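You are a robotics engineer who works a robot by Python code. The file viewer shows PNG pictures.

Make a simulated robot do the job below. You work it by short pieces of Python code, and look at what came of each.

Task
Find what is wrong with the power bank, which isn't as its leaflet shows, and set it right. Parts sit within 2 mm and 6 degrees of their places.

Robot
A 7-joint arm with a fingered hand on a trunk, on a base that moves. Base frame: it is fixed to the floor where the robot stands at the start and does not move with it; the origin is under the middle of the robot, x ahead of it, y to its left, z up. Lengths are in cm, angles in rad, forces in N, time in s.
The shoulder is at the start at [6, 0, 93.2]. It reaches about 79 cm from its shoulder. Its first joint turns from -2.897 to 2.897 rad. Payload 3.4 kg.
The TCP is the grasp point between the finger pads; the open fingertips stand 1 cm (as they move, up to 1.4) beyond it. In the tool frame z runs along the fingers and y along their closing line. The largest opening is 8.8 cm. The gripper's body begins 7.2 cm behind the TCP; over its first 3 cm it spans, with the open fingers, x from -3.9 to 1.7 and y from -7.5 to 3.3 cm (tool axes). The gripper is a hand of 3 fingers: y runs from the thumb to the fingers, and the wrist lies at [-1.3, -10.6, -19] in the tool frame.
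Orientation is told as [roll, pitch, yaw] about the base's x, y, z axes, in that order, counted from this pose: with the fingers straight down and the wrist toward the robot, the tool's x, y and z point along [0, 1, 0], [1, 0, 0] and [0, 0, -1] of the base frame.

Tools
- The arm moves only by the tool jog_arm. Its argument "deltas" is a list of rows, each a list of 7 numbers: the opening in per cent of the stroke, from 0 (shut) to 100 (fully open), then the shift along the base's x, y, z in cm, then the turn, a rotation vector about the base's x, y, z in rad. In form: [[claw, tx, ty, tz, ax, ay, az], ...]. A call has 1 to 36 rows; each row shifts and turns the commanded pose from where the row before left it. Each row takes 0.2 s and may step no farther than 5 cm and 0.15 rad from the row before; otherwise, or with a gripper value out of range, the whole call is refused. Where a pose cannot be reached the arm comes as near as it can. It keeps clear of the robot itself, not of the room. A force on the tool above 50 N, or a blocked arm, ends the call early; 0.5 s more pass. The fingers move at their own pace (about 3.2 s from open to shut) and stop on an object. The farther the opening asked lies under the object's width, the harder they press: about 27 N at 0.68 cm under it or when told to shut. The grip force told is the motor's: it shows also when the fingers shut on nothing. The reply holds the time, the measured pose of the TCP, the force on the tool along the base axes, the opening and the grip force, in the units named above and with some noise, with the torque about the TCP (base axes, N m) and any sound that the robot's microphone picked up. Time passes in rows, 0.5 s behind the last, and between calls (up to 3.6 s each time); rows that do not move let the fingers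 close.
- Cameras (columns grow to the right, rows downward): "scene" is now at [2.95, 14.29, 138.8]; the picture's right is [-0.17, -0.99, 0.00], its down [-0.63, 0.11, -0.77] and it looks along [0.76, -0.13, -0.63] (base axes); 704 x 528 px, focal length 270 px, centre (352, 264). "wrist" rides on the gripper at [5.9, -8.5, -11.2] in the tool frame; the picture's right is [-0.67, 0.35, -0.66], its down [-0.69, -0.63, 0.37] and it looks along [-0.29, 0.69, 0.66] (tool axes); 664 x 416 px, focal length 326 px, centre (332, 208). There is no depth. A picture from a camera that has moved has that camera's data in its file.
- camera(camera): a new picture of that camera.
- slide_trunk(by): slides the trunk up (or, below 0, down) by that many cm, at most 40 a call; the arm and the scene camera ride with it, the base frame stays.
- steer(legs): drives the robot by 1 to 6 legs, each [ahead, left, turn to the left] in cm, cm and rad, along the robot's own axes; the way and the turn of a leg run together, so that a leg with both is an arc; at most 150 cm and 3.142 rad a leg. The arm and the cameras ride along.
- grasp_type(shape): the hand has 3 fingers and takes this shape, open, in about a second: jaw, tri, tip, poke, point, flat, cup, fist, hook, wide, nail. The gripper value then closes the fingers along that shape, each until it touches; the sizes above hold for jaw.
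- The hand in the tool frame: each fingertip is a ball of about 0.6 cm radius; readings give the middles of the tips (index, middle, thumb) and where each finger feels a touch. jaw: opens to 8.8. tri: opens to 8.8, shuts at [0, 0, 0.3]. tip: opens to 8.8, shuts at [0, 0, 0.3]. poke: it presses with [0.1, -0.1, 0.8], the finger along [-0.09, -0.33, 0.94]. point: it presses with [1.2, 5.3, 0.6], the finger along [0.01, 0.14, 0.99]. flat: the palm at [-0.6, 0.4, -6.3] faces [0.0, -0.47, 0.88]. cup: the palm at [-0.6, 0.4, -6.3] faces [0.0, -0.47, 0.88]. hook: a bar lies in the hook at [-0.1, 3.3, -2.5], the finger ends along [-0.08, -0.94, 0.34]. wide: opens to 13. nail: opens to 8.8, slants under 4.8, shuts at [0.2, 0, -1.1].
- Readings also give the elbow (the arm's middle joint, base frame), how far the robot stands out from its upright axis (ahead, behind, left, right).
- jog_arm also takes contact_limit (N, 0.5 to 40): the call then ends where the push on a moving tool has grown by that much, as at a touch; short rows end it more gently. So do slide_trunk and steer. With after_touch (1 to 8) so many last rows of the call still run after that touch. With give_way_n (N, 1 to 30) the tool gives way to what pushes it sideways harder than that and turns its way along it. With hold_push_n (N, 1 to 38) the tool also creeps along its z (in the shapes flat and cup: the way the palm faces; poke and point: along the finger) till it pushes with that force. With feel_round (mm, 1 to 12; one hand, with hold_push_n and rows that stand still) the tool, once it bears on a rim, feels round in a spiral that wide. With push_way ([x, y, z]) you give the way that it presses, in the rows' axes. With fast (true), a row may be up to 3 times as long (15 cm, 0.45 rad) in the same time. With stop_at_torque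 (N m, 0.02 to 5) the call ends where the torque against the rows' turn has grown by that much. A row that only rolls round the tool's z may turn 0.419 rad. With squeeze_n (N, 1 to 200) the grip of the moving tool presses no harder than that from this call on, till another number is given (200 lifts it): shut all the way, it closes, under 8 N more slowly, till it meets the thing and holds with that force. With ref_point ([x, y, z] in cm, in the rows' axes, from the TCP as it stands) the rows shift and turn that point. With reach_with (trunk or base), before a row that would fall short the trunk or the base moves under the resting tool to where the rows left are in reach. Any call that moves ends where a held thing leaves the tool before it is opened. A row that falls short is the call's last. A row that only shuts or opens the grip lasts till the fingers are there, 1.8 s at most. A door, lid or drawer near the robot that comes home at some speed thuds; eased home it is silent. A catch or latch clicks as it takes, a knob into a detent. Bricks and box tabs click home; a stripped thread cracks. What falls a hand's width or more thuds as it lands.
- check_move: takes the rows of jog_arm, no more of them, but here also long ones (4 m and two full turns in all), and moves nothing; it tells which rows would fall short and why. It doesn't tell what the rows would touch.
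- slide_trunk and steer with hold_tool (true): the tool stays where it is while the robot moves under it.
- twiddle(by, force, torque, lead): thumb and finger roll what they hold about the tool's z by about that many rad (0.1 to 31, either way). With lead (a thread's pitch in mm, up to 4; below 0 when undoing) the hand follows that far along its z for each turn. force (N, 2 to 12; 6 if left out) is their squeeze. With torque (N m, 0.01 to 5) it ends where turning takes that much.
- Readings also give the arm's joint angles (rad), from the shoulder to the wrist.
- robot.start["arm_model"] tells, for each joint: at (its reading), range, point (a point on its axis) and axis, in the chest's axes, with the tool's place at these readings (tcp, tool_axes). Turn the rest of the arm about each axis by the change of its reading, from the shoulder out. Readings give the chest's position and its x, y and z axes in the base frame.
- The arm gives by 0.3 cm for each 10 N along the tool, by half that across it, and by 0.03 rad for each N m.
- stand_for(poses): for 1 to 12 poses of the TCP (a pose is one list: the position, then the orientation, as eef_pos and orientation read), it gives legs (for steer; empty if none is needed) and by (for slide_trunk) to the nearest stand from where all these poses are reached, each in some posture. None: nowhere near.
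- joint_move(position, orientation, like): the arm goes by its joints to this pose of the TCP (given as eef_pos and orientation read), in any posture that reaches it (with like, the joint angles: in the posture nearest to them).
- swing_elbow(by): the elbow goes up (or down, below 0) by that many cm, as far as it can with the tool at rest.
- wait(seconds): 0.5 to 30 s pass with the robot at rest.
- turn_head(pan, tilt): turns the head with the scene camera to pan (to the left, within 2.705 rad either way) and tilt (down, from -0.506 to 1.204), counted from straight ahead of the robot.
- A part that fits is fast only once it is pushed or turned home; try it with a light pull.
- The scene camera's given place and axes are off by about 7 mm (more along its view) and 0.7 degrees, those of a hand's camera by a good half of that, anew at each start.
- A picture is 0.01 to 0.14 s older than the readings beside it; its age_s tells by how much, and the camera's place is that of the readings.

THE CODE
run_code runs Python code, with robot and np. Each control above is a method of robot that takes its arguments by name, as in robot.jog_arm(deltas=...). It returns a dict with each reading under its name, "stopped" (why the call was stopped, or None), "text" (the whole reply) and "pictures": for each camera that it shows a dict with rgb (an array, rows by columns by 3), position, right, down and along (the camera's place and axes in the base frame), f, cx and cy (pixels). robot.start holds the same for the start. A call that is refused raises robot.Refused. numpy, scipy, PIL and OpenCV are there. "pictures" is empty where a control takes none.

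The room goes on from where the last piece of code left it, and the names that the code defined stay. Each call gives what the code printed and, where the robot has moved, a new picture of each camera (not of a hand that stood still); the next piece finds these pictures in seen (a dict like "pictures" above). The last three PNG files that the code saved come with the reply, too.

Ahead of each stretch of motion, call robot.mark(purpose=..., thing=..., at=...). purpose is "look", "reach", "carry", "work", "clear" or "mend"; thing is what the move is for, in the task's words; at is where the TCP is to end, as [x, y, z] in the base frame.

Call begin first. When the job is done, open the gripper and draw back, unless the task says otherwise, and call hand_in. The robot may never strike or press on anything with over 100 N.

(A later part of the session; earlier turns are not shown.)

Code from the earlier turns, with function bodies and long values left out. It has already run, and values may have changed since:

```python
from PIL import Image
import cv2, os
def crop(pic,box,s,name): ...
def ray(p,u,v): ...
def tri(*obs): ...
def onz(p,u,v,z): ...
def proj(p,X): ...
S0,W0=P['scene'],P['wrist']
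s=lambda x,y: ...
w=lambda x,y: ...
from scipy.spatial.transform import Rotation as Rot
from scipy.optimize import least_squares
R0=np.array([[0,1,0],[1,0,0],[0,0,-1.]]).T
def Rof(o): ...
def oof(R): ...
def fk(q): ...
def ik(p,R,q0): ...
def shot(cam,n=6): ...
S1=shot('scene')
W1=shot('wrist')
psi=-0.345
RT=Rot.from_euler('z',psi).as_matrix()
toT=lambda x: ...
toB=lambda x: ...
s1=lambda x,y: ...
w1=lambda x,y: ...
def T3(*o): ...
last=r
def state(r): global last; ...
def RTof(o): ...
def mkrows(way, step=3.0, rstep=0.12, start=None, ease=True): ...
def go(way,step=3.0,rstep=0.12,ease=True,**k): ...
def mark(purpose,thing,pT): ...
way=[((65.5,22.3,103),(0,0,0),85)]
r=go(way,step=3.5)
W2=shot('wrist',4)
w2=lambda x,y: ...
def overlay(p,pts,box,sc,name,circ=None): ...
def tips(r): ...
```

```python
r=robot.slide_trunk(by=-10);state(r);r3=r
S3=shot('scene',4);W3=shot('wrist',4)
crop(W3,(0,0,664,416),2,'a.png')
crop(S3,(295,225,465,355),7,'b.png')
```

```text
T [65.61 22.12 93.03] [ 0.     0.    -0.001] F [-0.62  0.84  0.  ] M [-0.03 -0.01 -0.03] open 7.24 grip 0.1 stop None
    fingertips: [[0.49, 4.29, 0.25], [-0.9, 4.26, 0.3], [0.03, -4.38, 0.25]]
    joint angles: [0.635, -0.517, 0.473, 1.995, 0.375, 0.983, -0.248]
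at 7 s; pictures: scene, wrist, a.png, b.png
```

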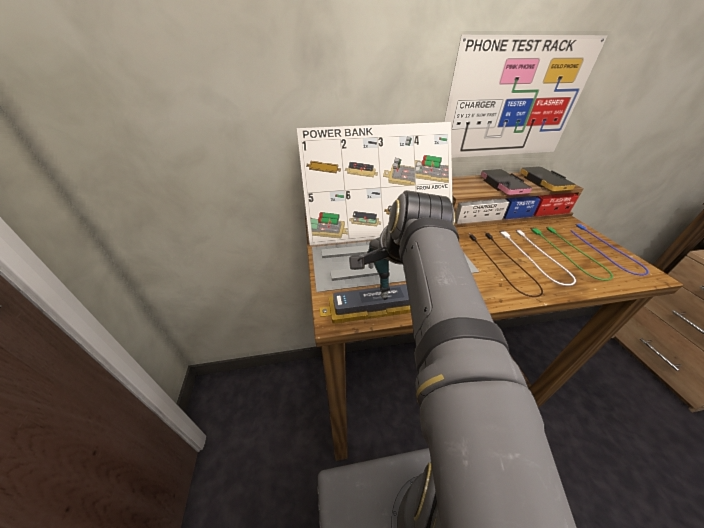

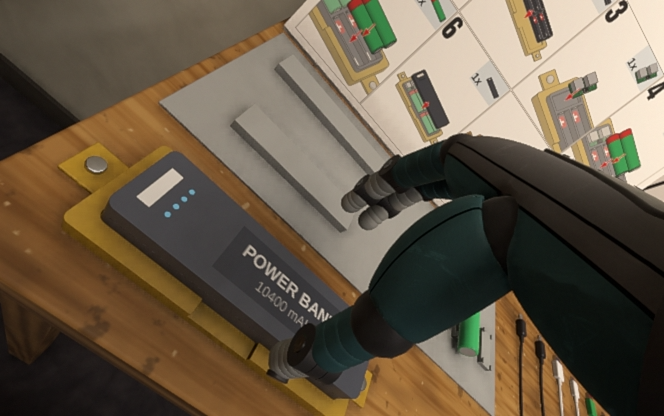

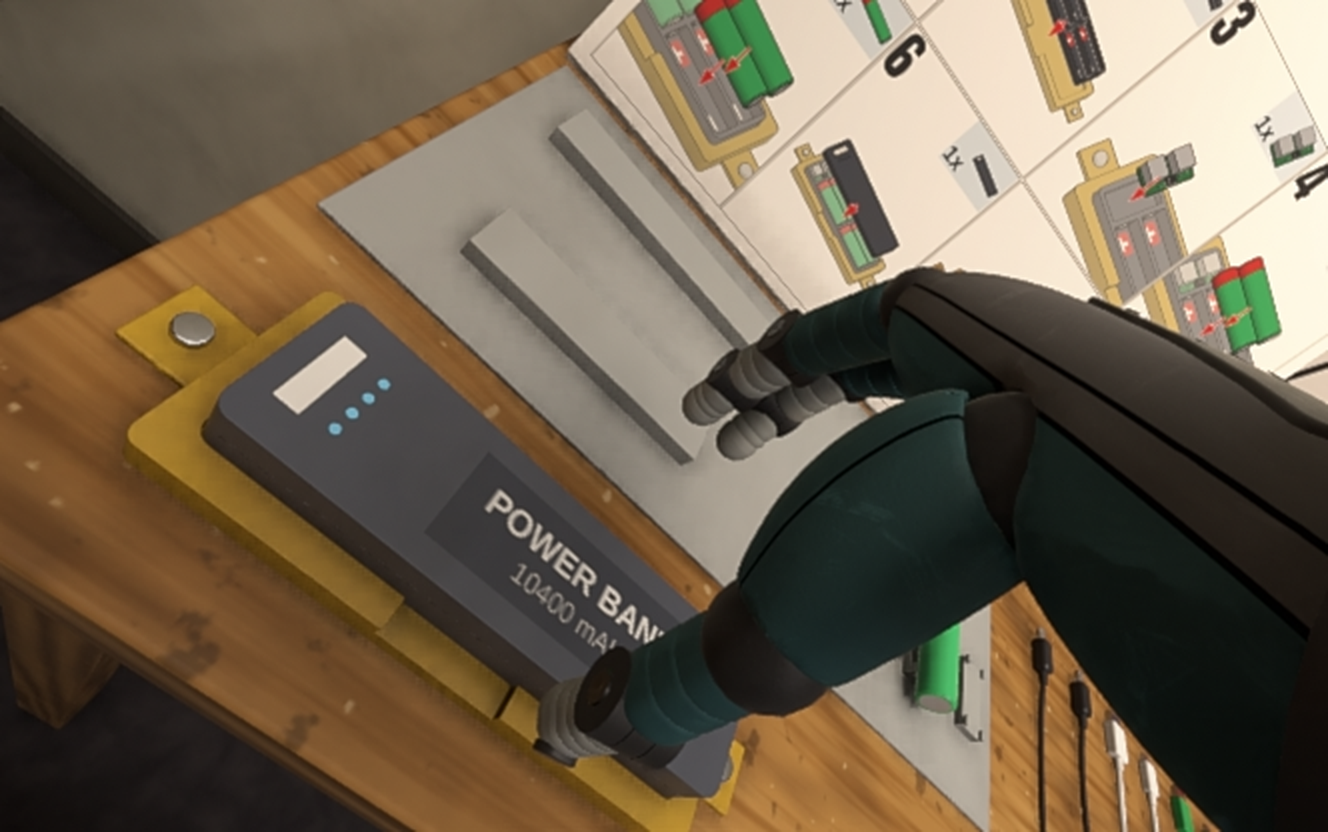

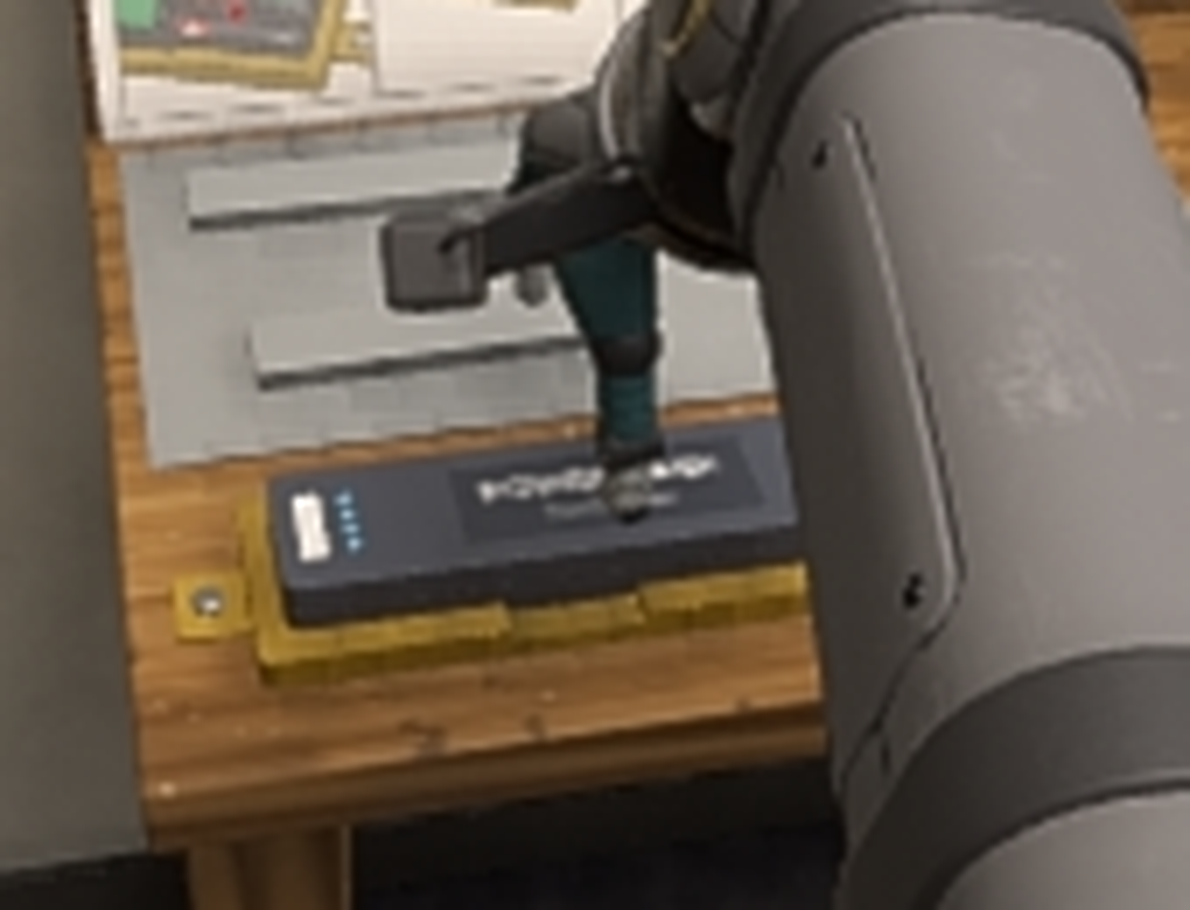

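```python
def ortho(p,z,nr,lr,sc=40,grid=True):
    # top view: up = n, left = l
    H=int((nr[1]-nr[0])*sc);W=int((lr[1]-lr[0])*sc)
    jj,ii=np.meshgrid(np.arange(W)+.5,np.arange(H)+.5)
    X=np.stack([nr[1]-ii/sc,lr[1]-jj/sc,np.full_like(ii,z)],-1).reshape(-1,3)@RT.T
    uv=proj(p,X).reshape(H,W,2).astype(np.float32)-.5
    im=cv2.remap(p['rgb'],uv[...,0],uv[...,1],cv2.INTER_CUBIC)
    if grid:
        for n in range(int(np.ceil(nr[0])),int(nr[1])+1):
            y=int((nr[1]-n)*sc);cv2.putText(im,str(n),(0,y+4),0,.4,(255,255,0),1)
            for l in range(int(np.ceil(lr[0])),int(lr[1])+1):
                cv2.circle(im,(int((lr[1]-l)*sc),y),1,(255,0,255),-1)
        for l in range(int(np.ceil(lr[0])),int(lr[1])+1): cv2.putText(im,str(l),(int((lr[1]-l)*sc)-7,10),0,.4,(255,255,0),1)
    return im
def save(im,n): Image.fromarray(im).save(n)
w3=lambda x,y:(W3,x/2,y/2)
b2=lambda x,y:(W2,40+x/8,200+y/8);c2=lambda x,y:(W2,130+x/7,290+y/7)
print('led',T3(b2(668,540),w3(335.5,429)),T3(b2(827,389),w3(384,384)))
print('white',T3(b2(483,453),w3(272,394)),T3(b2(782,308),w3(368,354)))
print('label',T3(b2(928,823),w3(425,531)),T3(b2(1155,563),w3(489,451)))
print('ear',T3(b2(57,261),w3(117,333)),T3(b2(297,89),w3(196,286)))
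print('screw',T3(b2(277,235),w3(192,329)))
print('notch',T3(c2(148,243),w3(405,598)),T3(c2(455,462),w3(517,686)),T3(c2(398,543),w3(500,716)),T3(c2(443,460),w3(510,686)))
print('mat',T3(w2(251,345),w3(317,205)))
print('rest1',T3(w2(375,360),w3(467,239)),T3(w2(410,329),w3(508,208)),T3(w2(368,368),w3(460,251)))
save(np.vstack([ortho(W2,88.4,(62,72),(10,35),45),ortho(W3,88.4,(62,72),(10,35),45)]),'a.png')
im=Image.fromarray(W3['rgb']).crop((500,30,664,194)).resize((1148,1148),Image.BICUBIC).rotate(52,Image.BICUBIC);im.save('b.png')
```

```text
led (array([65.47, 28.67, 87.97]), [0.03, 0.03]) (array([67.29, 28.68, 88.09]), [0.03, 0.03])
white (array([65.17, 30.24, 87.9 ]), [0.04, 0.04]) (array([67.52, 29.47, 88.3 ]), [0.05, 0.05])
label (array([64.86, 25.37, 88.04]), [0.01, 0.01]) (array([67.88, 25.38, 88.14]), [0.02, 0.02])
ear (array([65.17, 33.99, 85.15]), [0.06, 0.06]) (array([67.58, 34.03, 85.09]), [0.07, 0.07])
screw (array([66.28, 33.01, 85.62]), [0.07, 0.07])
notch (array([64.09, 24.3 , 85.76]), [0.02, 0.02]) (array([64.  , 20.13, 85.95]), [0.04, 0.04]) (array([63.04, 20.19, 86.07]), [0.03, 0.03]) (array([64.07, 20.11, 85.45]), [0.04, 0.04])
mat (array([72.47, 34.26, 85.22]), [0.07, 0.07])
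rest1 (array([75.58, 30.48, 85.92]), [0.09, 0.09]) (array([77.98, 30.41, 86.34]), [0.04, 0.04]) (array([75.27, 30.4 , 85.52]), [0.04, 0.04])
at 7 s; pictures: a.png, b.png
```

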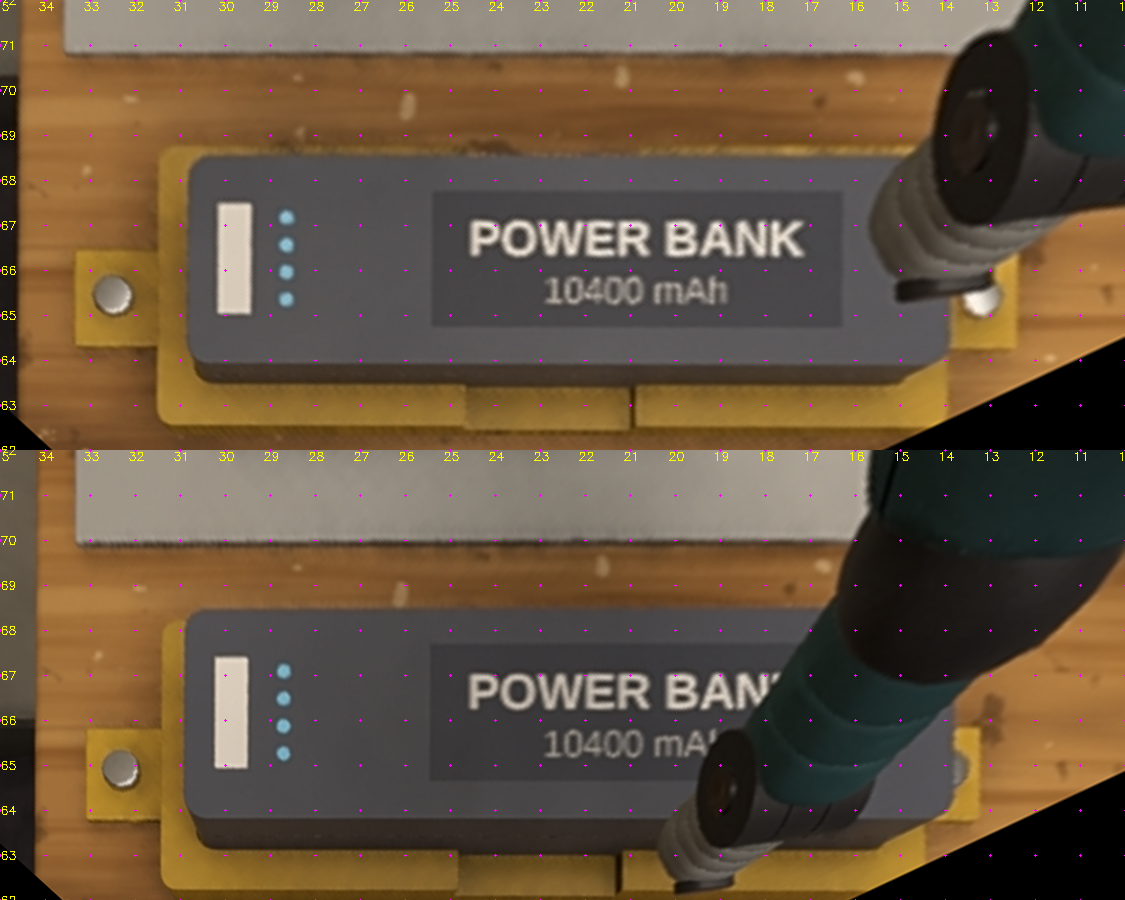

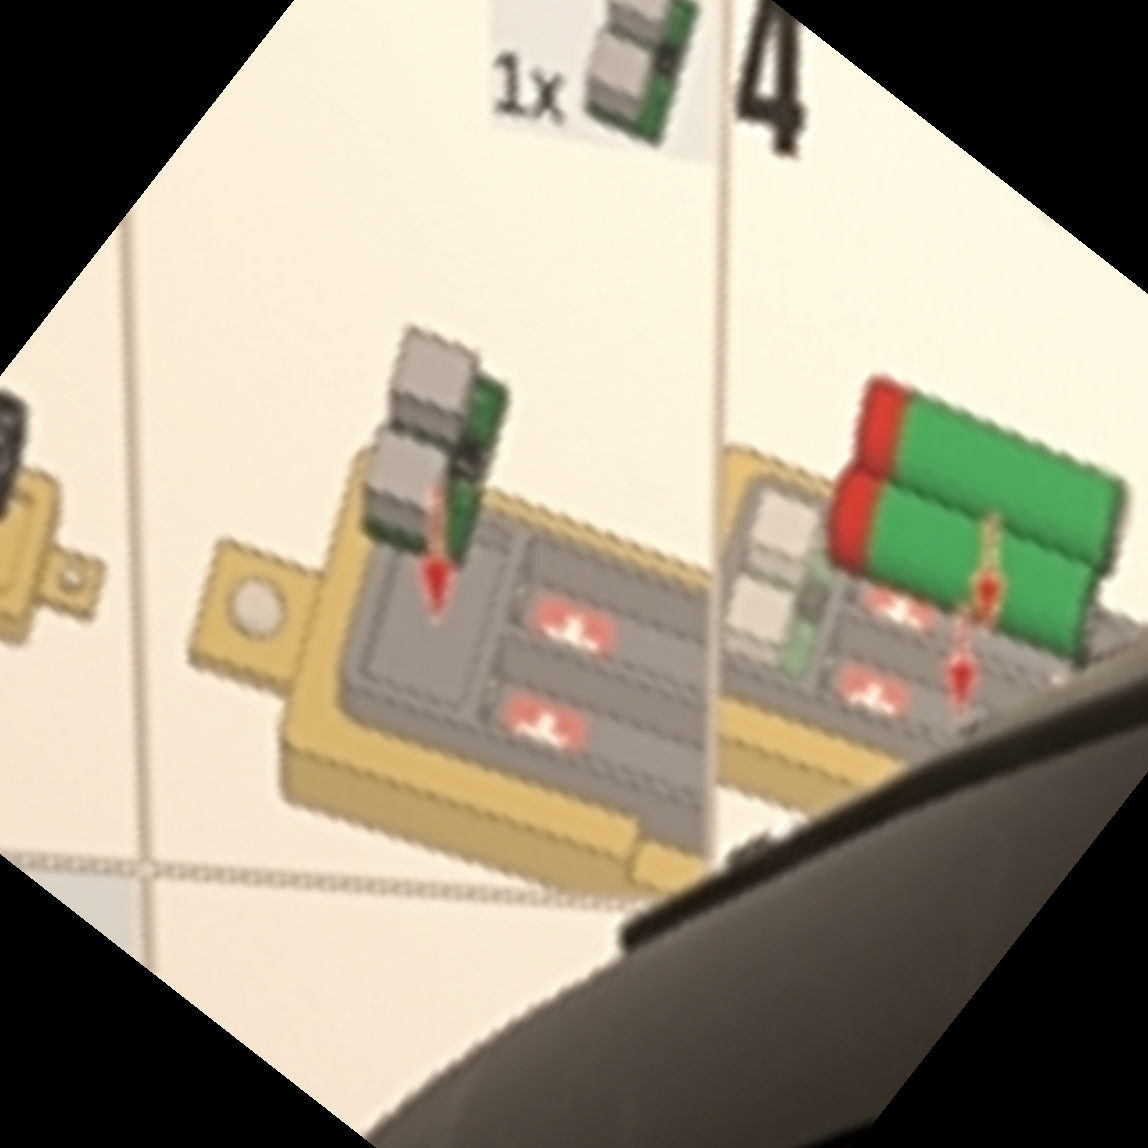

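```python
def planeimg(p,O,U,Vv,w,h,sc):
    jj,ii=np.meshgrid(np.arange(int(w*sc))+.5,np.arange(int(h*sc))+.5)
    X=O+jj[...,None]/sc*U+ii[...,None]/sc*Vv
    uv=proj(p,X.reshape(-1,3)).reshape(*jj.shape,2).astype(np.float32)-.5
    g=cv2.cvtColor(p['rgb'],cv2.COLOR_RGB2GRAY).astype(np.float32)
    m=(uv[...,0]>2)&(uv[...,1]>2)&(uv[...,0]<g.shape[1]-3)&(uv[...,1]<g.shape[0]-3)&((X-p['position'])@p['along']>1)
    return cv2.remap(g,uv[...,0],uv[...,1],cv2.INTER_CUBIC),m
def match(pa,pb,O,U,Vv,w,h,sc=15,hw=12,sr=14,thr=0.88,nmax=150):
    A,ma=planeimg(pa,O,U,Vv,w,h,sc);B,mb=planeimg(pb,O,U,Vv,w,h,sc)
    hp=lambda I:cv2.GaussianBlur(I,(0,0),1.0)-cv2.GaussianBlur(I,(0,0),5)
    A=hp(A);B=hp(B)
    m=cv2.erode((ma&mb).astype(np.uint8),np.ones((2*hw+15,)*2,np.uint8));k=hw+sr+1;m[:k]=0;m[-k:]=0;m[:,:k]=0;m[:,-k:]=0
    pts=cv2.goodFeaturesToTrack(A,nmax,0.002,hw,mask=m,blockSize=7);out=[]
    if pts is None: return out
    for x,y in pts[:,0].astype(int):
        t=A[y-hw:y+hw+1,x-hw:x+hw+1];c=cv2.matchTemplate(B[y-hw-sr:y+hw+sr+1,x-hw-sr:x+hw+sr+1],t,cv2.TM_CCOEFF_NORMED)
        i,j=np.unravel_index(c.argmax(),c.shape)
        if c[i,j]<thr or min(i,j)<1 or max(i,j)>2*sr-1: continue
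        g=np.array([c[i,j+1]-c[i,j-1],c[i+1,j]-c[i-1,j]])/2
        hxy=(c[i+1,j+1]-c[i+1,j-1]-c[i-1,j+1]+c[i-1,j-1])/4
        H=np.array([[c[i,j+1]+c[i,j-1]-2*c[i,j],hxy],[hxy,c[i+1,j]+c[i-1,j]-2*c[i,j]]]);ev=np.linalg.eigvalsh(-H)
        if ev[0]<0.025: continue
        d=-np.linalg.solve(H,g)
        Xa=O+(x+.5)/sc*U+(y+.5)/sc*Vv;Xb=O+(x+.5+j-sr+d[0])/sc*U+(y+.5+i-sr+d[1])/sc*Vv
        out.append((proj(pa,Xa),proj(pb,Xb)))
    return out
pics=dict(W0=W0,W1=W1,W2=W2,W3=W3,S1=S1,S3=S3)
ex,ey=toB([1,0,0]),toB([0,1,0])
print(T3(w2(1023,172) ,w3(1023,178)),T3(w2(866,276),w3(1023,178)),T3(w2(617,296),w3(722,205)),T3(w2(768,152),w3(915,22)),T3(w2(479,172),w3(569,46)))
tab=(toB([60,36,85.3]),-ey,ex,70,34)
import itertools
M={}
for a,b in itertools.combinations(pics,2):
    M[a,b,'t']=match(pics[a],pics[b],*tab);print(a,b,len(M[a,b,'t']))
```

```text
(array([-638.59,  278.39,  210.75]), [4.1, 4.1]) (array([96.5 , 13.79, 98.42]), [0.04, 0.04]) (array([91.35, 23.47, 86.48]), [0.07, 0.07]) (array([97.12, 23.73, 98.08]), [0.06, 0.06]) (array([90.05, 34.6 , 86.27]), [0.05, 0.05])
W0 W1 23
W0 W2 3
W0 W3 1
W0 S1 17
W0 S3 16
W1 W2 10
W1 W3 2
W1 S1 6
W1 S3 4
W2 W3 38
W2 S1 3
W2 S3 0
W3 S1 1
W3 S3 1
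S1 S3 21
at 7 s; pictures: none, as the robot has not moved
```

```python
up=toB([5.5,0,11.7]);up/=np.linalg.norm(up)
leaf=(toB([91.2,36,86.4])-2*up,-ey,up,46,34)
lidp=(toB([62,34,88.1]),-ey,ex,24,9)
for a,b in itertools.combinations(pics,2):
    M[a,b,'l']=match(pics[a],pics[b],*leaf)
M['W2','W3','d']=match(W2,W3,*lidp,sc=25)
print({k:len(v) for k,v in M.items() if k[2]!='t'})
def camR(p):
    R=np.array([p['right'],p['down'],p['along']]).T;u,_,vt=np.linalg.svd(R);return u@vt
def solveBA(pics,M,stand0=('W0',),freef=False,extra=None,verbose=True):
    names=list(pics);R_={k:camR(pics[k]) for k in names}
    MM={k:(np.array([m[0] for m in v]),np.array([m[1] for m in v])) for k,v in M.items() if len(v) and k[0] in pics and k[1] in pics}
    sig=np.r_[[.005]*3,[.3,.3,.4],[.009]*3,[.5,.5,.8],[.3,.3,.1,.002,.002,.004],([.01,.02]*2 if freef else [1e-6]*4),np.tile([.0007]*3+[.03]*3,len(names))]
    def pose(x,k):
        o=0 if k[0]=='W' else 6;i=22+6*names.index(k)
        R=R_[k]@Rot.from_rotvec(x[o:o+3]+x[i:i+3]).as_matrix();t=pics[k]['position']+R_[k]@(x[o+3:o+6]+x[i+3:i+6])
        if k in stand0:
            Q=Rot.from_rotvec(x[15:18]).as_matrix();R=Q@R;t=Q@(t-[0,0,90])+[0,0,90]+x[12:15]
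        return R,t
    def res(y):
        x=y*sig;ps={k:pose(x,k) for k in names};out=[]
        for (a,b,_),(ua,ub) in MM.items():
            ds=[]
            for k,u in((a,ua),(b,ub)):
                o=18 if k[0]=='W' else 20;p=pics[k];n=(u-[p['cx'],p['cy']])/p['f']/(1+x[o]);n=n*(1+x[o+1]*(n**2).sum(1))[:,None]
                d=np.c_[n,np.ones(len(n))]@ps[k][0].T;ds.append(d/np.linalg.norm(d,axis=1)[:,None])
            t=ps[b][1]-ps[a][1];t/=np.linalg.norm(t)
            e=(np.cross(ds[0],ds[1])@t)/np.sqrt((np.cross(ds[0],t)**2).sum(1)+(np.cross(ds[1],t)**2).sum(1))*320/0.25
            out.append(np.sign(e)*np.sqrt(4*np.log1p(e*e/4)))
        if extra: out.append(extra(x))
        return np.r_[np.concatenate(out),y]
    sol=least_squares(res,np.zeros(len(sig)));x=sol.x*sig
    sd=np.sqrt(np.diag(np.linalg.inv(sol.jac.T@sol.jac)))*sig
    if verbose:
        np.set_printoptions(suppress=True,precision=4,linewidth=150)
        print('cost',sol.cost,len(sol.fun));print('W',x[:6],sd[:6]);print('S',x[6:12],sd[6:12]);print('b',x[12:18],'f,k',x[18:22],sd[18:22])
    out={}
    for k in names:
        R,t=pose(x,k);out[k]=dict(pics[k],position=t,right=R[:,0],down=R[:,1],along=R[:,2])
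    return x,out
xc,C=solveBA(pics,M)
_=solveBA(pics,M,freef=True)
print('wrist offset T',toT(camR(W2)@xc[3:6]))
for k,v in M.items():
    if k[2]!='l' and len(v)>3:
        Z=np.array([tri((C[k[0]],*a),(C[k[1]],*b))[0][2] for a,b in v]);print(k,np.percentile(Z,[15,30,50,75]).round(2))
```

```text
{('W0', 'W1', 'l'): 42, ('W0', 'W2', 'l'): 0, ('W0', 'W3', 'l'): 32, ('W0', 'S1', 'l'): 25, ('W0', 'S3', 'l'): 14, ('W1', 'W2', 'l'): 0, ('W1', 'W3', 'l'): 1, ('W1', 'S1', 'l'): 13, ('W1', 'S3', 'l'): 6, ('W2', 'W3', 'l'): 46, ('W2', 'S1', 'l'): 30, ('W2', 'S3', 'l'): 50, ('W3', 'S1', 'l'): 20, ('W3', 'S3', 'l'): 36, ('S1', 'S3', 'l'): 94, ('W2', 'W3', 'd'): 42}
cost 56.19344046692425 655
W [ 0.0026 -0.0122  0.0036  0.0637  0.0902  0.133 ] [0.0022 0.0021 0.0015 0.2551 0.2513 0.3434]
S [-0.0049  0.0053  0.0016 -0.3759  0.0175 -0.4913] [0.003  0.0022 0.0016 0.2732 0.2864 0.3518]
b [-0.0627 -0.0433 -0.0039 -0.0001 -0.0003  0.002 ] f,k [-0. -0. -0.  0.] [0. 0. 0. 0.]
cost 55.720295991433375 655
W [ 0.0026 -0.0118  0.0035  0.0703  0.0895  0.1066] [0.0023 0.0022 0.0015 0.2556 0.2515 0.3503]
S [-0.0045  0.0046  0.0015 -0.339   0.0252 -0.3512] [0.0031 0.0025 0.0017 0.2791 0.2867 0.4552]
b [-0.017  -0.042  -0.0267 -0.0001  0.      0.0022] f,k [-0.0035  0.0001 -0.0038  0.0033] [0.0043 0.0018 0.0054 0.0062]
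wrist offset T [ 0.06 -0.14 -0.08]
('W0', 'W1', 't') [85.34 85.35 85.36 85.36]
('W0', 'S1', 't') [85.37 85.37 85.38 85.39]
('W0', 'S3', 't') [85.36 85.37 85.38 85.4 ]
('W1', 'W2', 't') [85.39 85.39 85.39 85.4 ]
('W1', 'S1', 't') [85.36 85.37 85.38 85.49]
('W1', 'S3', 't') [85.36 85.37 85.39 85.44]
('W2', 'W3', 't') [85.39 85.59 86.26 88.48]
('S1', 'S3', 't') [85.31 85.41 86.27 86.76]
('W2', 'W3', 'd') [88.22 88.46 88.46 88.48]
at 7 s; pictures: none, as the robot has not moved
```

```python
def cal(p,x=None,cam='W'):
    x=xc if x is None else x;o=0 if cam=='W' else 6
    R_=camR(p);R=R_@Rot.from_rotvec(x[o:o+3]).as_matrix()
    return dict(p,position=p['position']+R_@x[o+3:o+6],right=R[:,0],down=R[:,1],along=R[:,2])
def front(p,n,lr,zr,sc=60):
    H=int((zr[1]-zr[0])*sc);W=int((lr[1]-lr[0])*sc)
    jj,ii=np.meshgrid(np.arange(W)+.5,np.arange(H)+.5)
    X=np.stack([np.full_like(ii,n),lr[1]-jj/sc,zr[1]-ii/sc],-1).reshape(-1,3)@RT.T
    uv=proj(p,X).reshape(H,W,2).astype(np.float32)-.5
    im=cv2.remap(p['rgb'],uv[...,0],uv[...,1],cv2.INTER_CUBIC)
    im=(255*(im/255.)**.6).astype(np.uint8)
    for z in range(int(np.ceil(zr[0])),int(zr[1])+1):
        y=int((zr[1]-z)*sc);cv2.putText(im,str(z),(0,y+4),0,.4,(255,255,0),1)
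        for l in range(int(np.ceil(lr[0])),int(lr[1])+1): cv2.circle(im,(int((lr[1]-l)*sc),y),1,(255,0,255),-1)
    for l in range(int(np.ceil(lr[0])),int(lr[1])+1): cv2.putText(im,str(l),(int((lr[1]-l)*sc)-7,10),0,.4,(255,255,0),1)
    return im
save(np.vstack([ortho(C['W3'],88.46,(62,70),(12,33),60),front(C['W3'],64.0,(12,33),(84.5,89.5))]),'a.png')
overlay(C['W3'],tips(r3),(240,150,440,400),4,'b.png',0.6)
overlay(C['S3'],tips(r3),(350,240,410,320),12,'c.png',0.6)
```

```text
at 7 s; pictures: a.png, b.png, c.png
```

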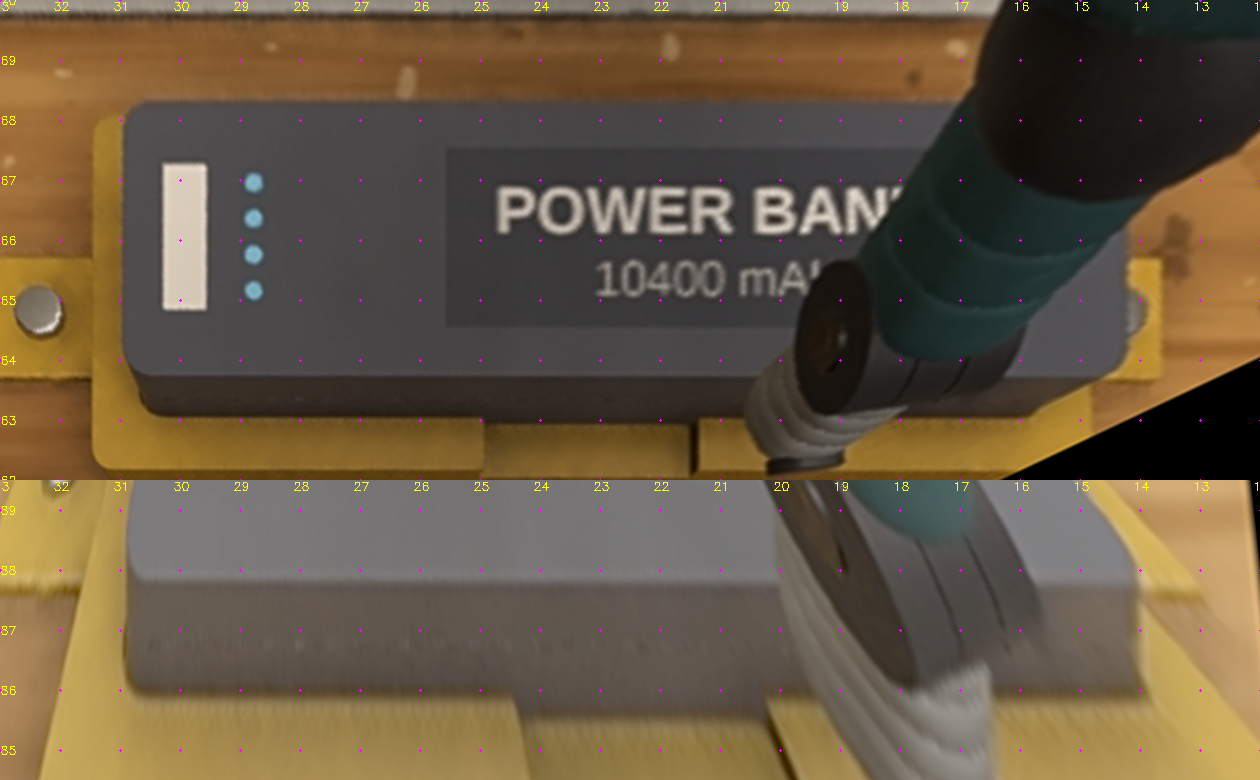

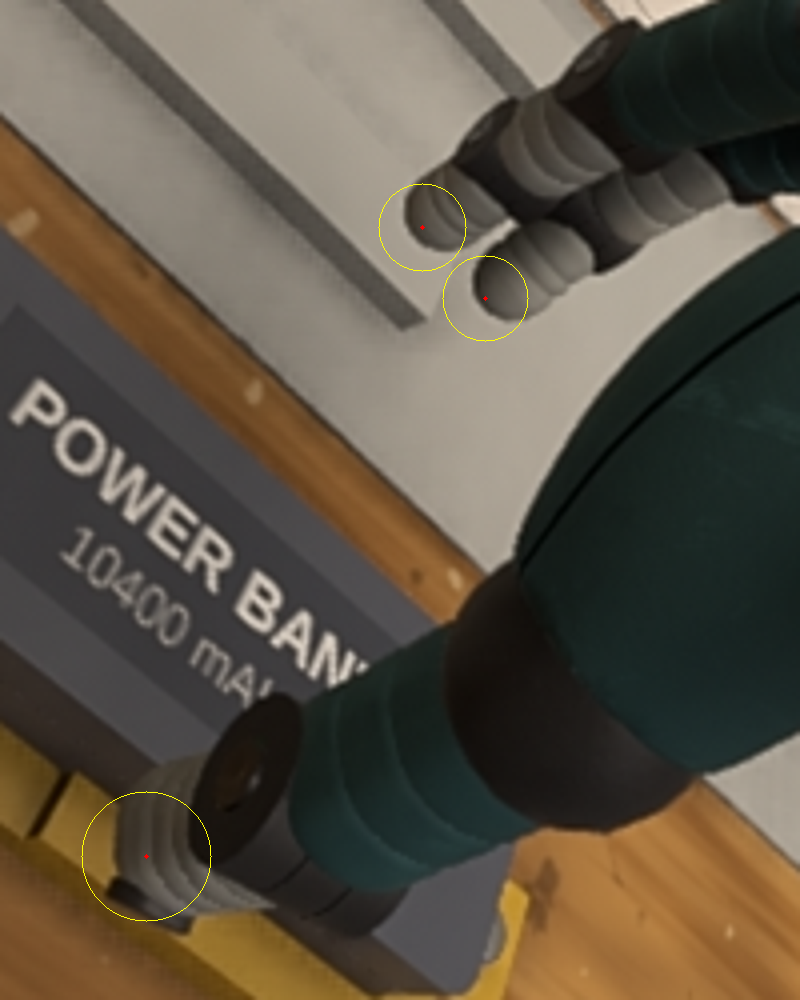

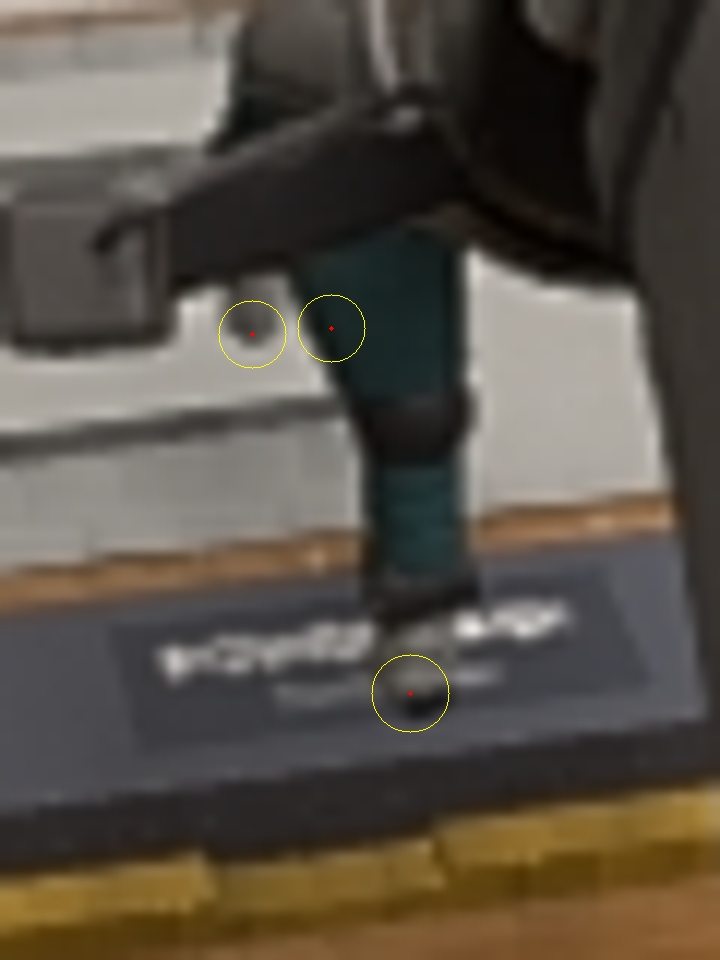

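```python
mark('reach','power bank lid',(66.0,22.6,88.1))
r=go([((66.0,22.6,90.5),(0,0,0),72),((66.0,22.6,88.1),(0,0,0),72)],step=1.5,contact_limit=6)
r4=r;W4=shot('wrist',3)
crop(W4,(0,0,664,416),2,'a.png')
```

```text
T [66.01 22.91 88.05] [ 0.     0.    -0.001] F [-0.07  0.5  -0.4 ] M [-0.01 -0.   -0.03] open 6.19 grip 0.0 stop None
    fingertips: [[0.54, 3.64, 0.32], [-0.96, 3.74, 0.3], [0.04, -3.92, 0.19]]
    joint angles: [0.607, -0.513, 0.51, 2.149, 0.393, 0.822, -0.248]
    joints allow a turn about the tool's z of: [0.0, -2.443]
at 10 s; pictures: scene, wrist, a.png
```

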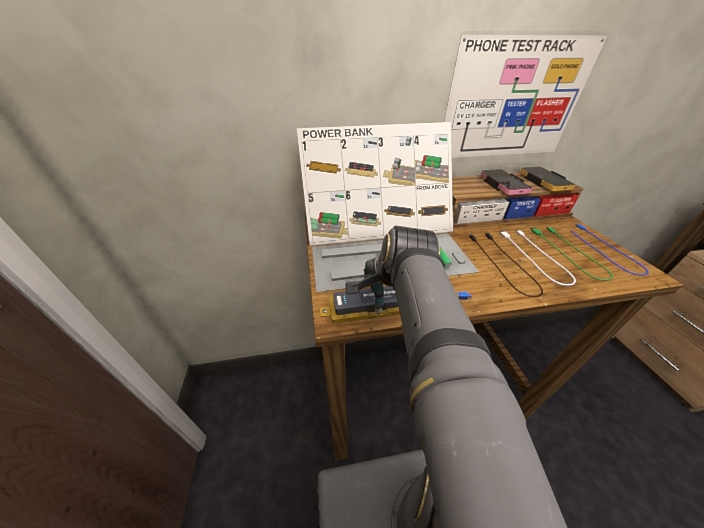

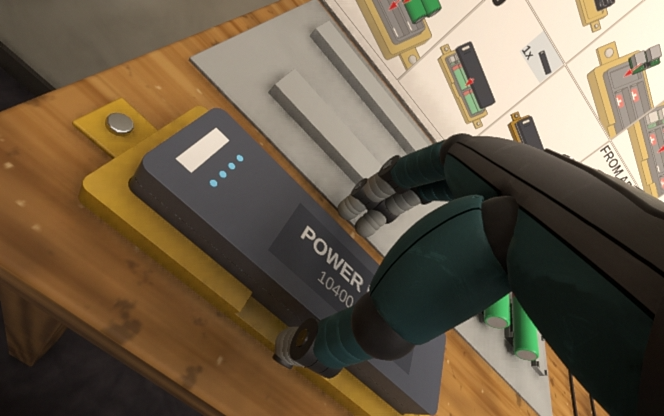

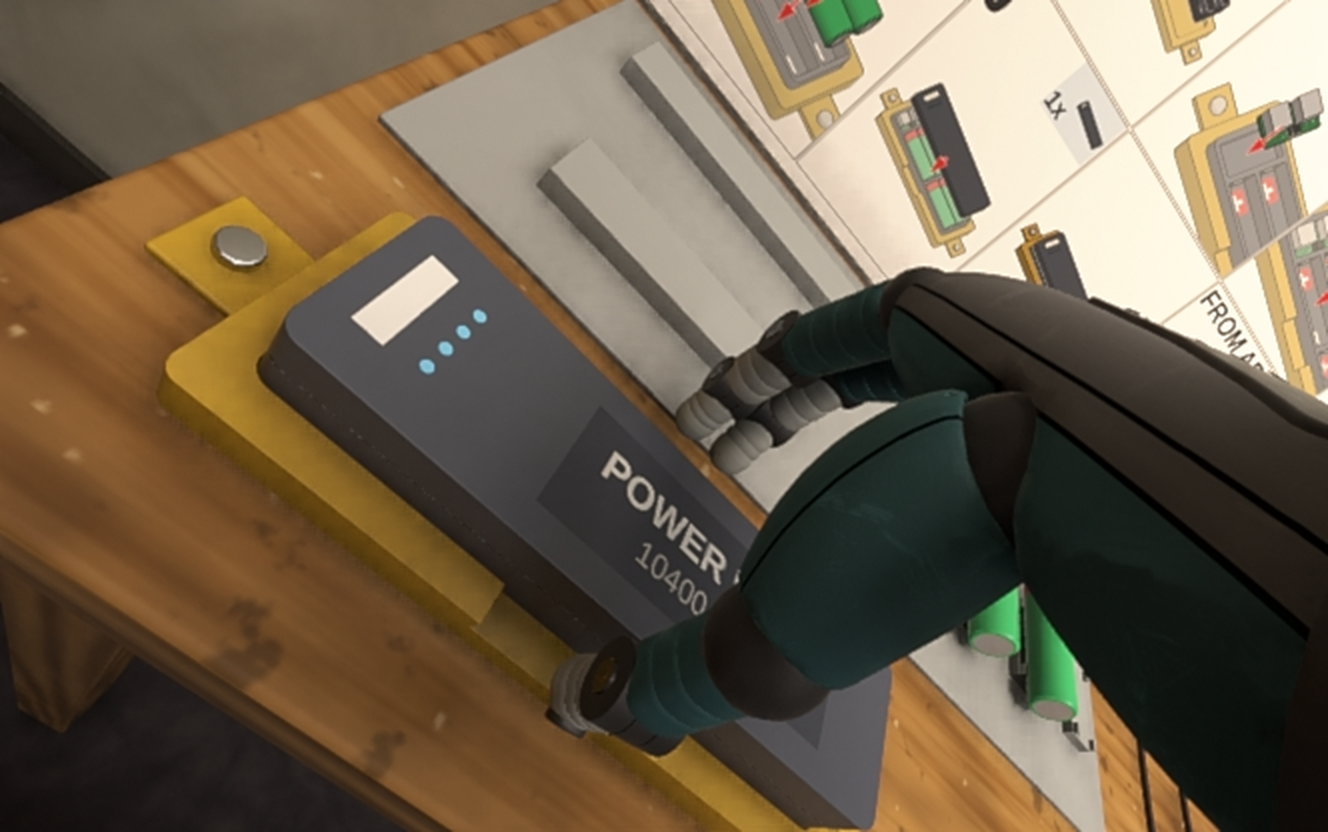

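```python
C['W4']=cal(W4)
save(np.vstack([ortho(C['W4'],88.46,(62,70),(12,33),60),front(C['W4'],63.75,(12,33),(84.5,89.5))]),'a.png')
overlay(C['W4'],tips(r4),(240,150,440,400),4,'b.png',0.6)
```

```text
at 10 s; pictures: a.png, b.png
```

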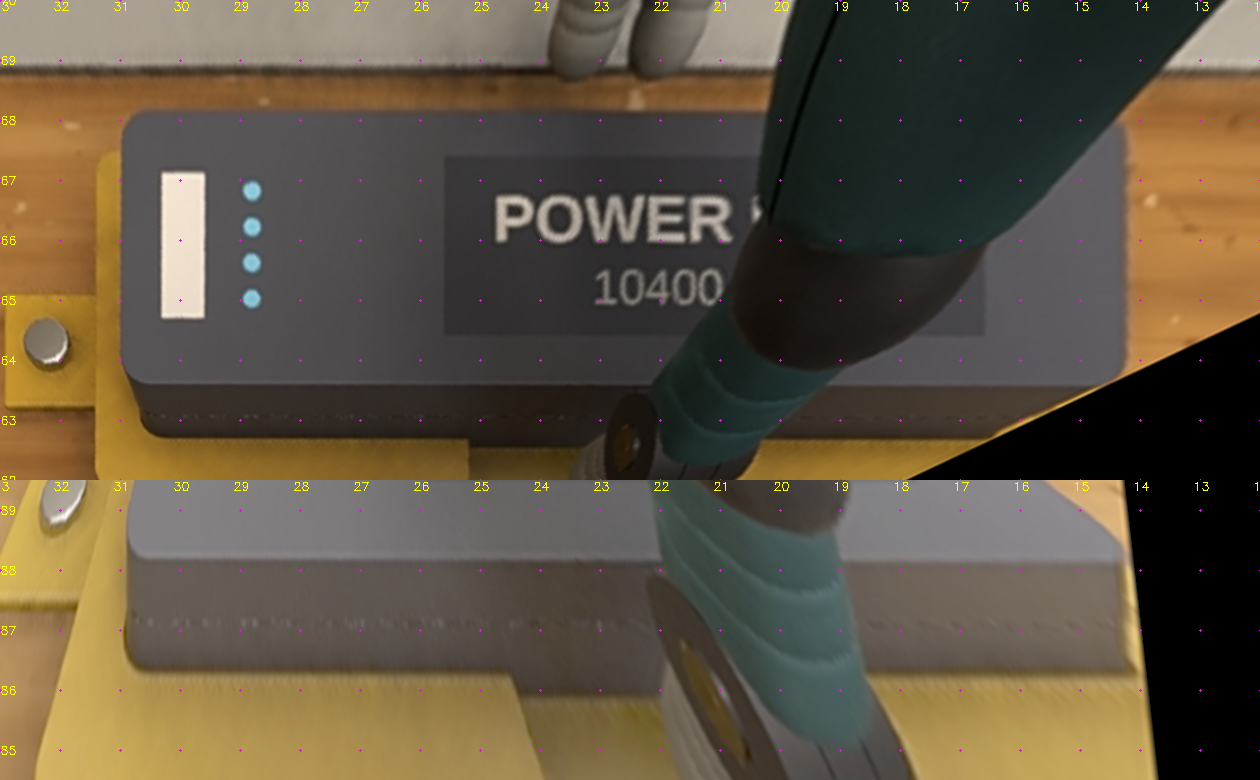

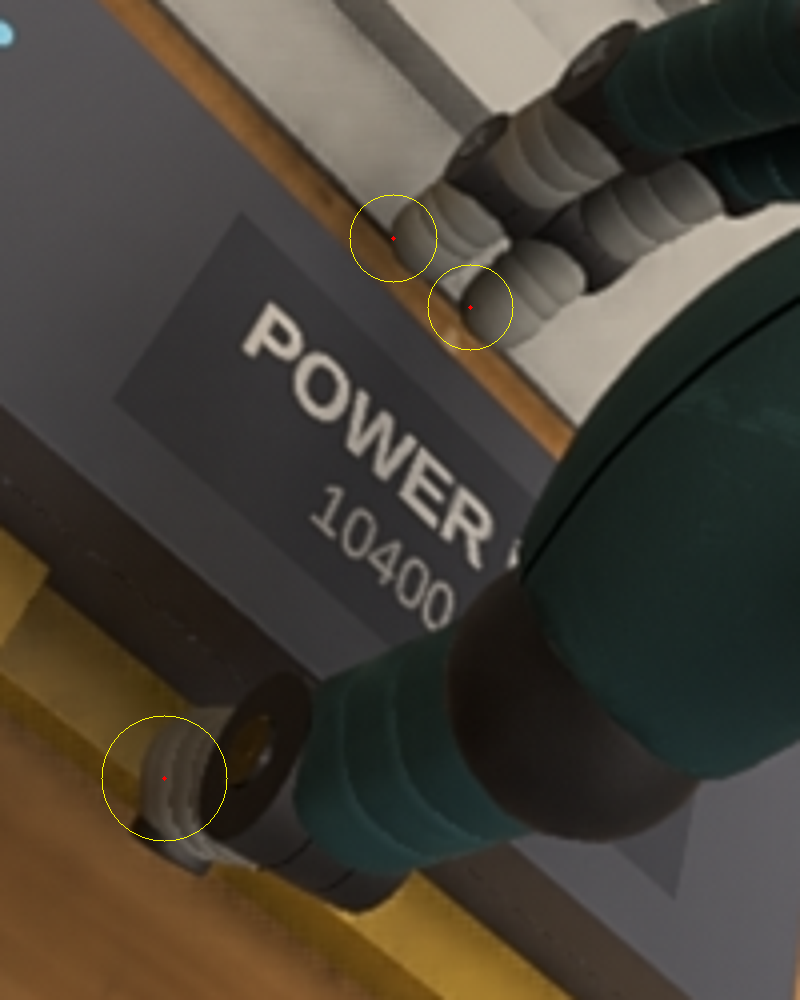

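```python
def row(g,d=(0,0,0),a=(0,0,0)): return [float(g),*map(float,toB(d)),*map(float,toB(a))]
def jog(rows,**k):
    r=robot.jog_arm(deltas=rows,**k);state(r);return r
r=jog([row(60,(0,-0.25,-0.05)),row(0),row(0),row(0)],squeeze_n=20)
r5=r;W5=shot('wrist',3);C['W5']=cal(W5)
overlay(C['W5'],tips(r5),(240,150,440,400),4,'b.png',0.6)
```

```text
T [66.05 22.56 88.03] [ 0.    -0.002  0.001] F [0.15 0.48 0.  ] M [-0.01 -0.01 -0.04] open 3.69 grip 20.3 stop None
    mean force: [0.04, 0.5, 0.03]
    fingertips: [[0.39, 2.5, 0.25], [-0.9, 2.6, 0.36], [-0.02, -2.76, 0.23]]
    touch: [[0.41, 2.27, 0.32], [-0.9, 2.13, 0.29], [-0.01, -2.44, 0.23]]
    joint angles: [0.606, -0.51, 0.499, 2.15, 0.394, 0.82, -0.26]
    joints allow a turn about the tool's z of: [0.0, -2.443]
at 12 s; pictures: scene, wrist, b.png
```

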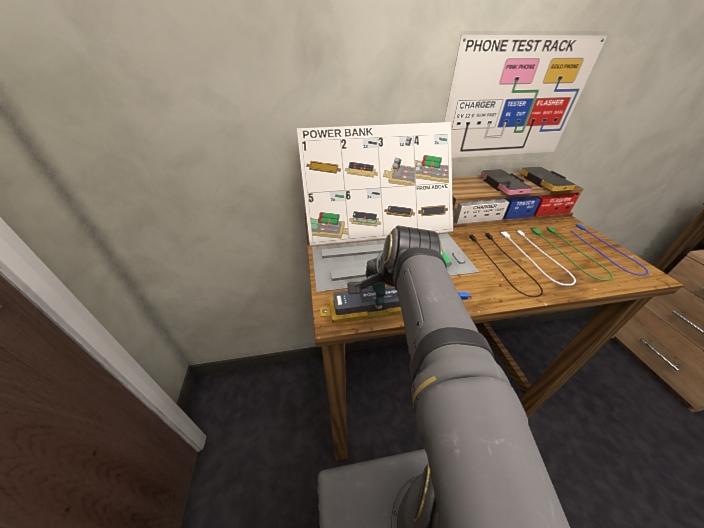

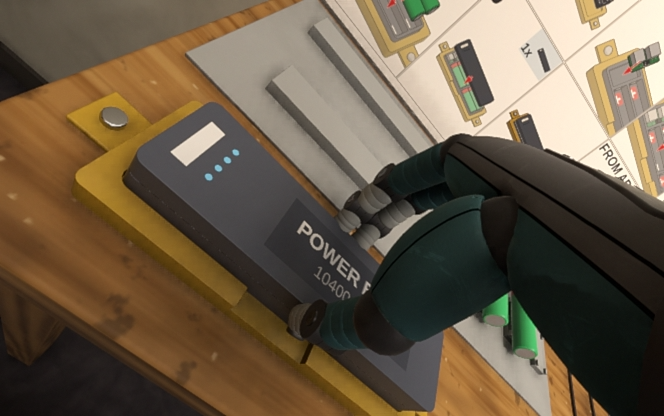

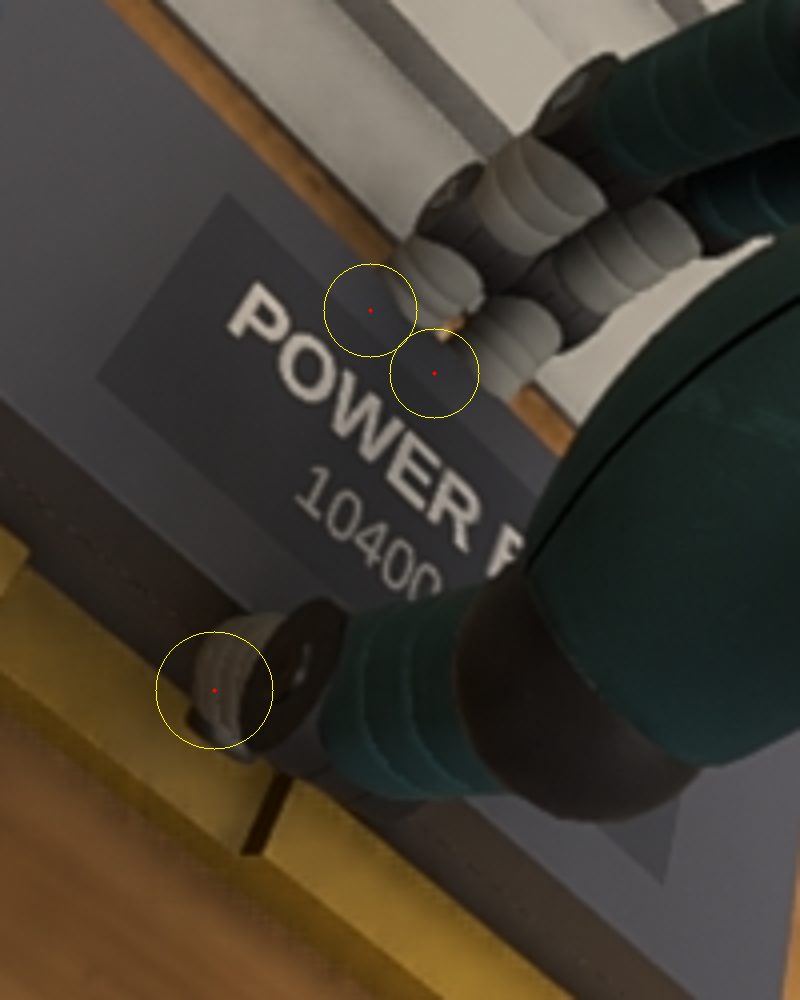

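```python
mark('work','power bank lid',(66.0,22.6,90))
r=jog([row(0,(0,0,0.2))]*5+[row(0,(0,0,0.4))]*3,contact_limit=18)
r6=r;W6=shot('wrist',3);C['W6']=cal(W6)
crop(W6,(0,0,664,416),2,'a.png')
```

```text
T [66.07 22.52 90.18] [-0.002  0.    -0.001] F [ 0.47  0.17 -2.1 ] M [-0.01  0.02  0.03] open 3.67 grip 20.0 stop None
    fingertips: [[0.39, 2.5, 0.25], [-0.9, 2.6, 0.36], [-0.02, -2.76, 0.23]]
    touch: [[0.4, 2.24, 0.33], [-0.99, 2.16, 0.22], [-0.03, -2.41, 0.35]]
    joint angles: [0.613, -0.506, 0.49, 2.079, 0.375, 0.888, -0.241]
    joints allow a turn about the tool's z of: [0.0, -2.443]
at 14 s; pictures: scene, wrist, a.png
```

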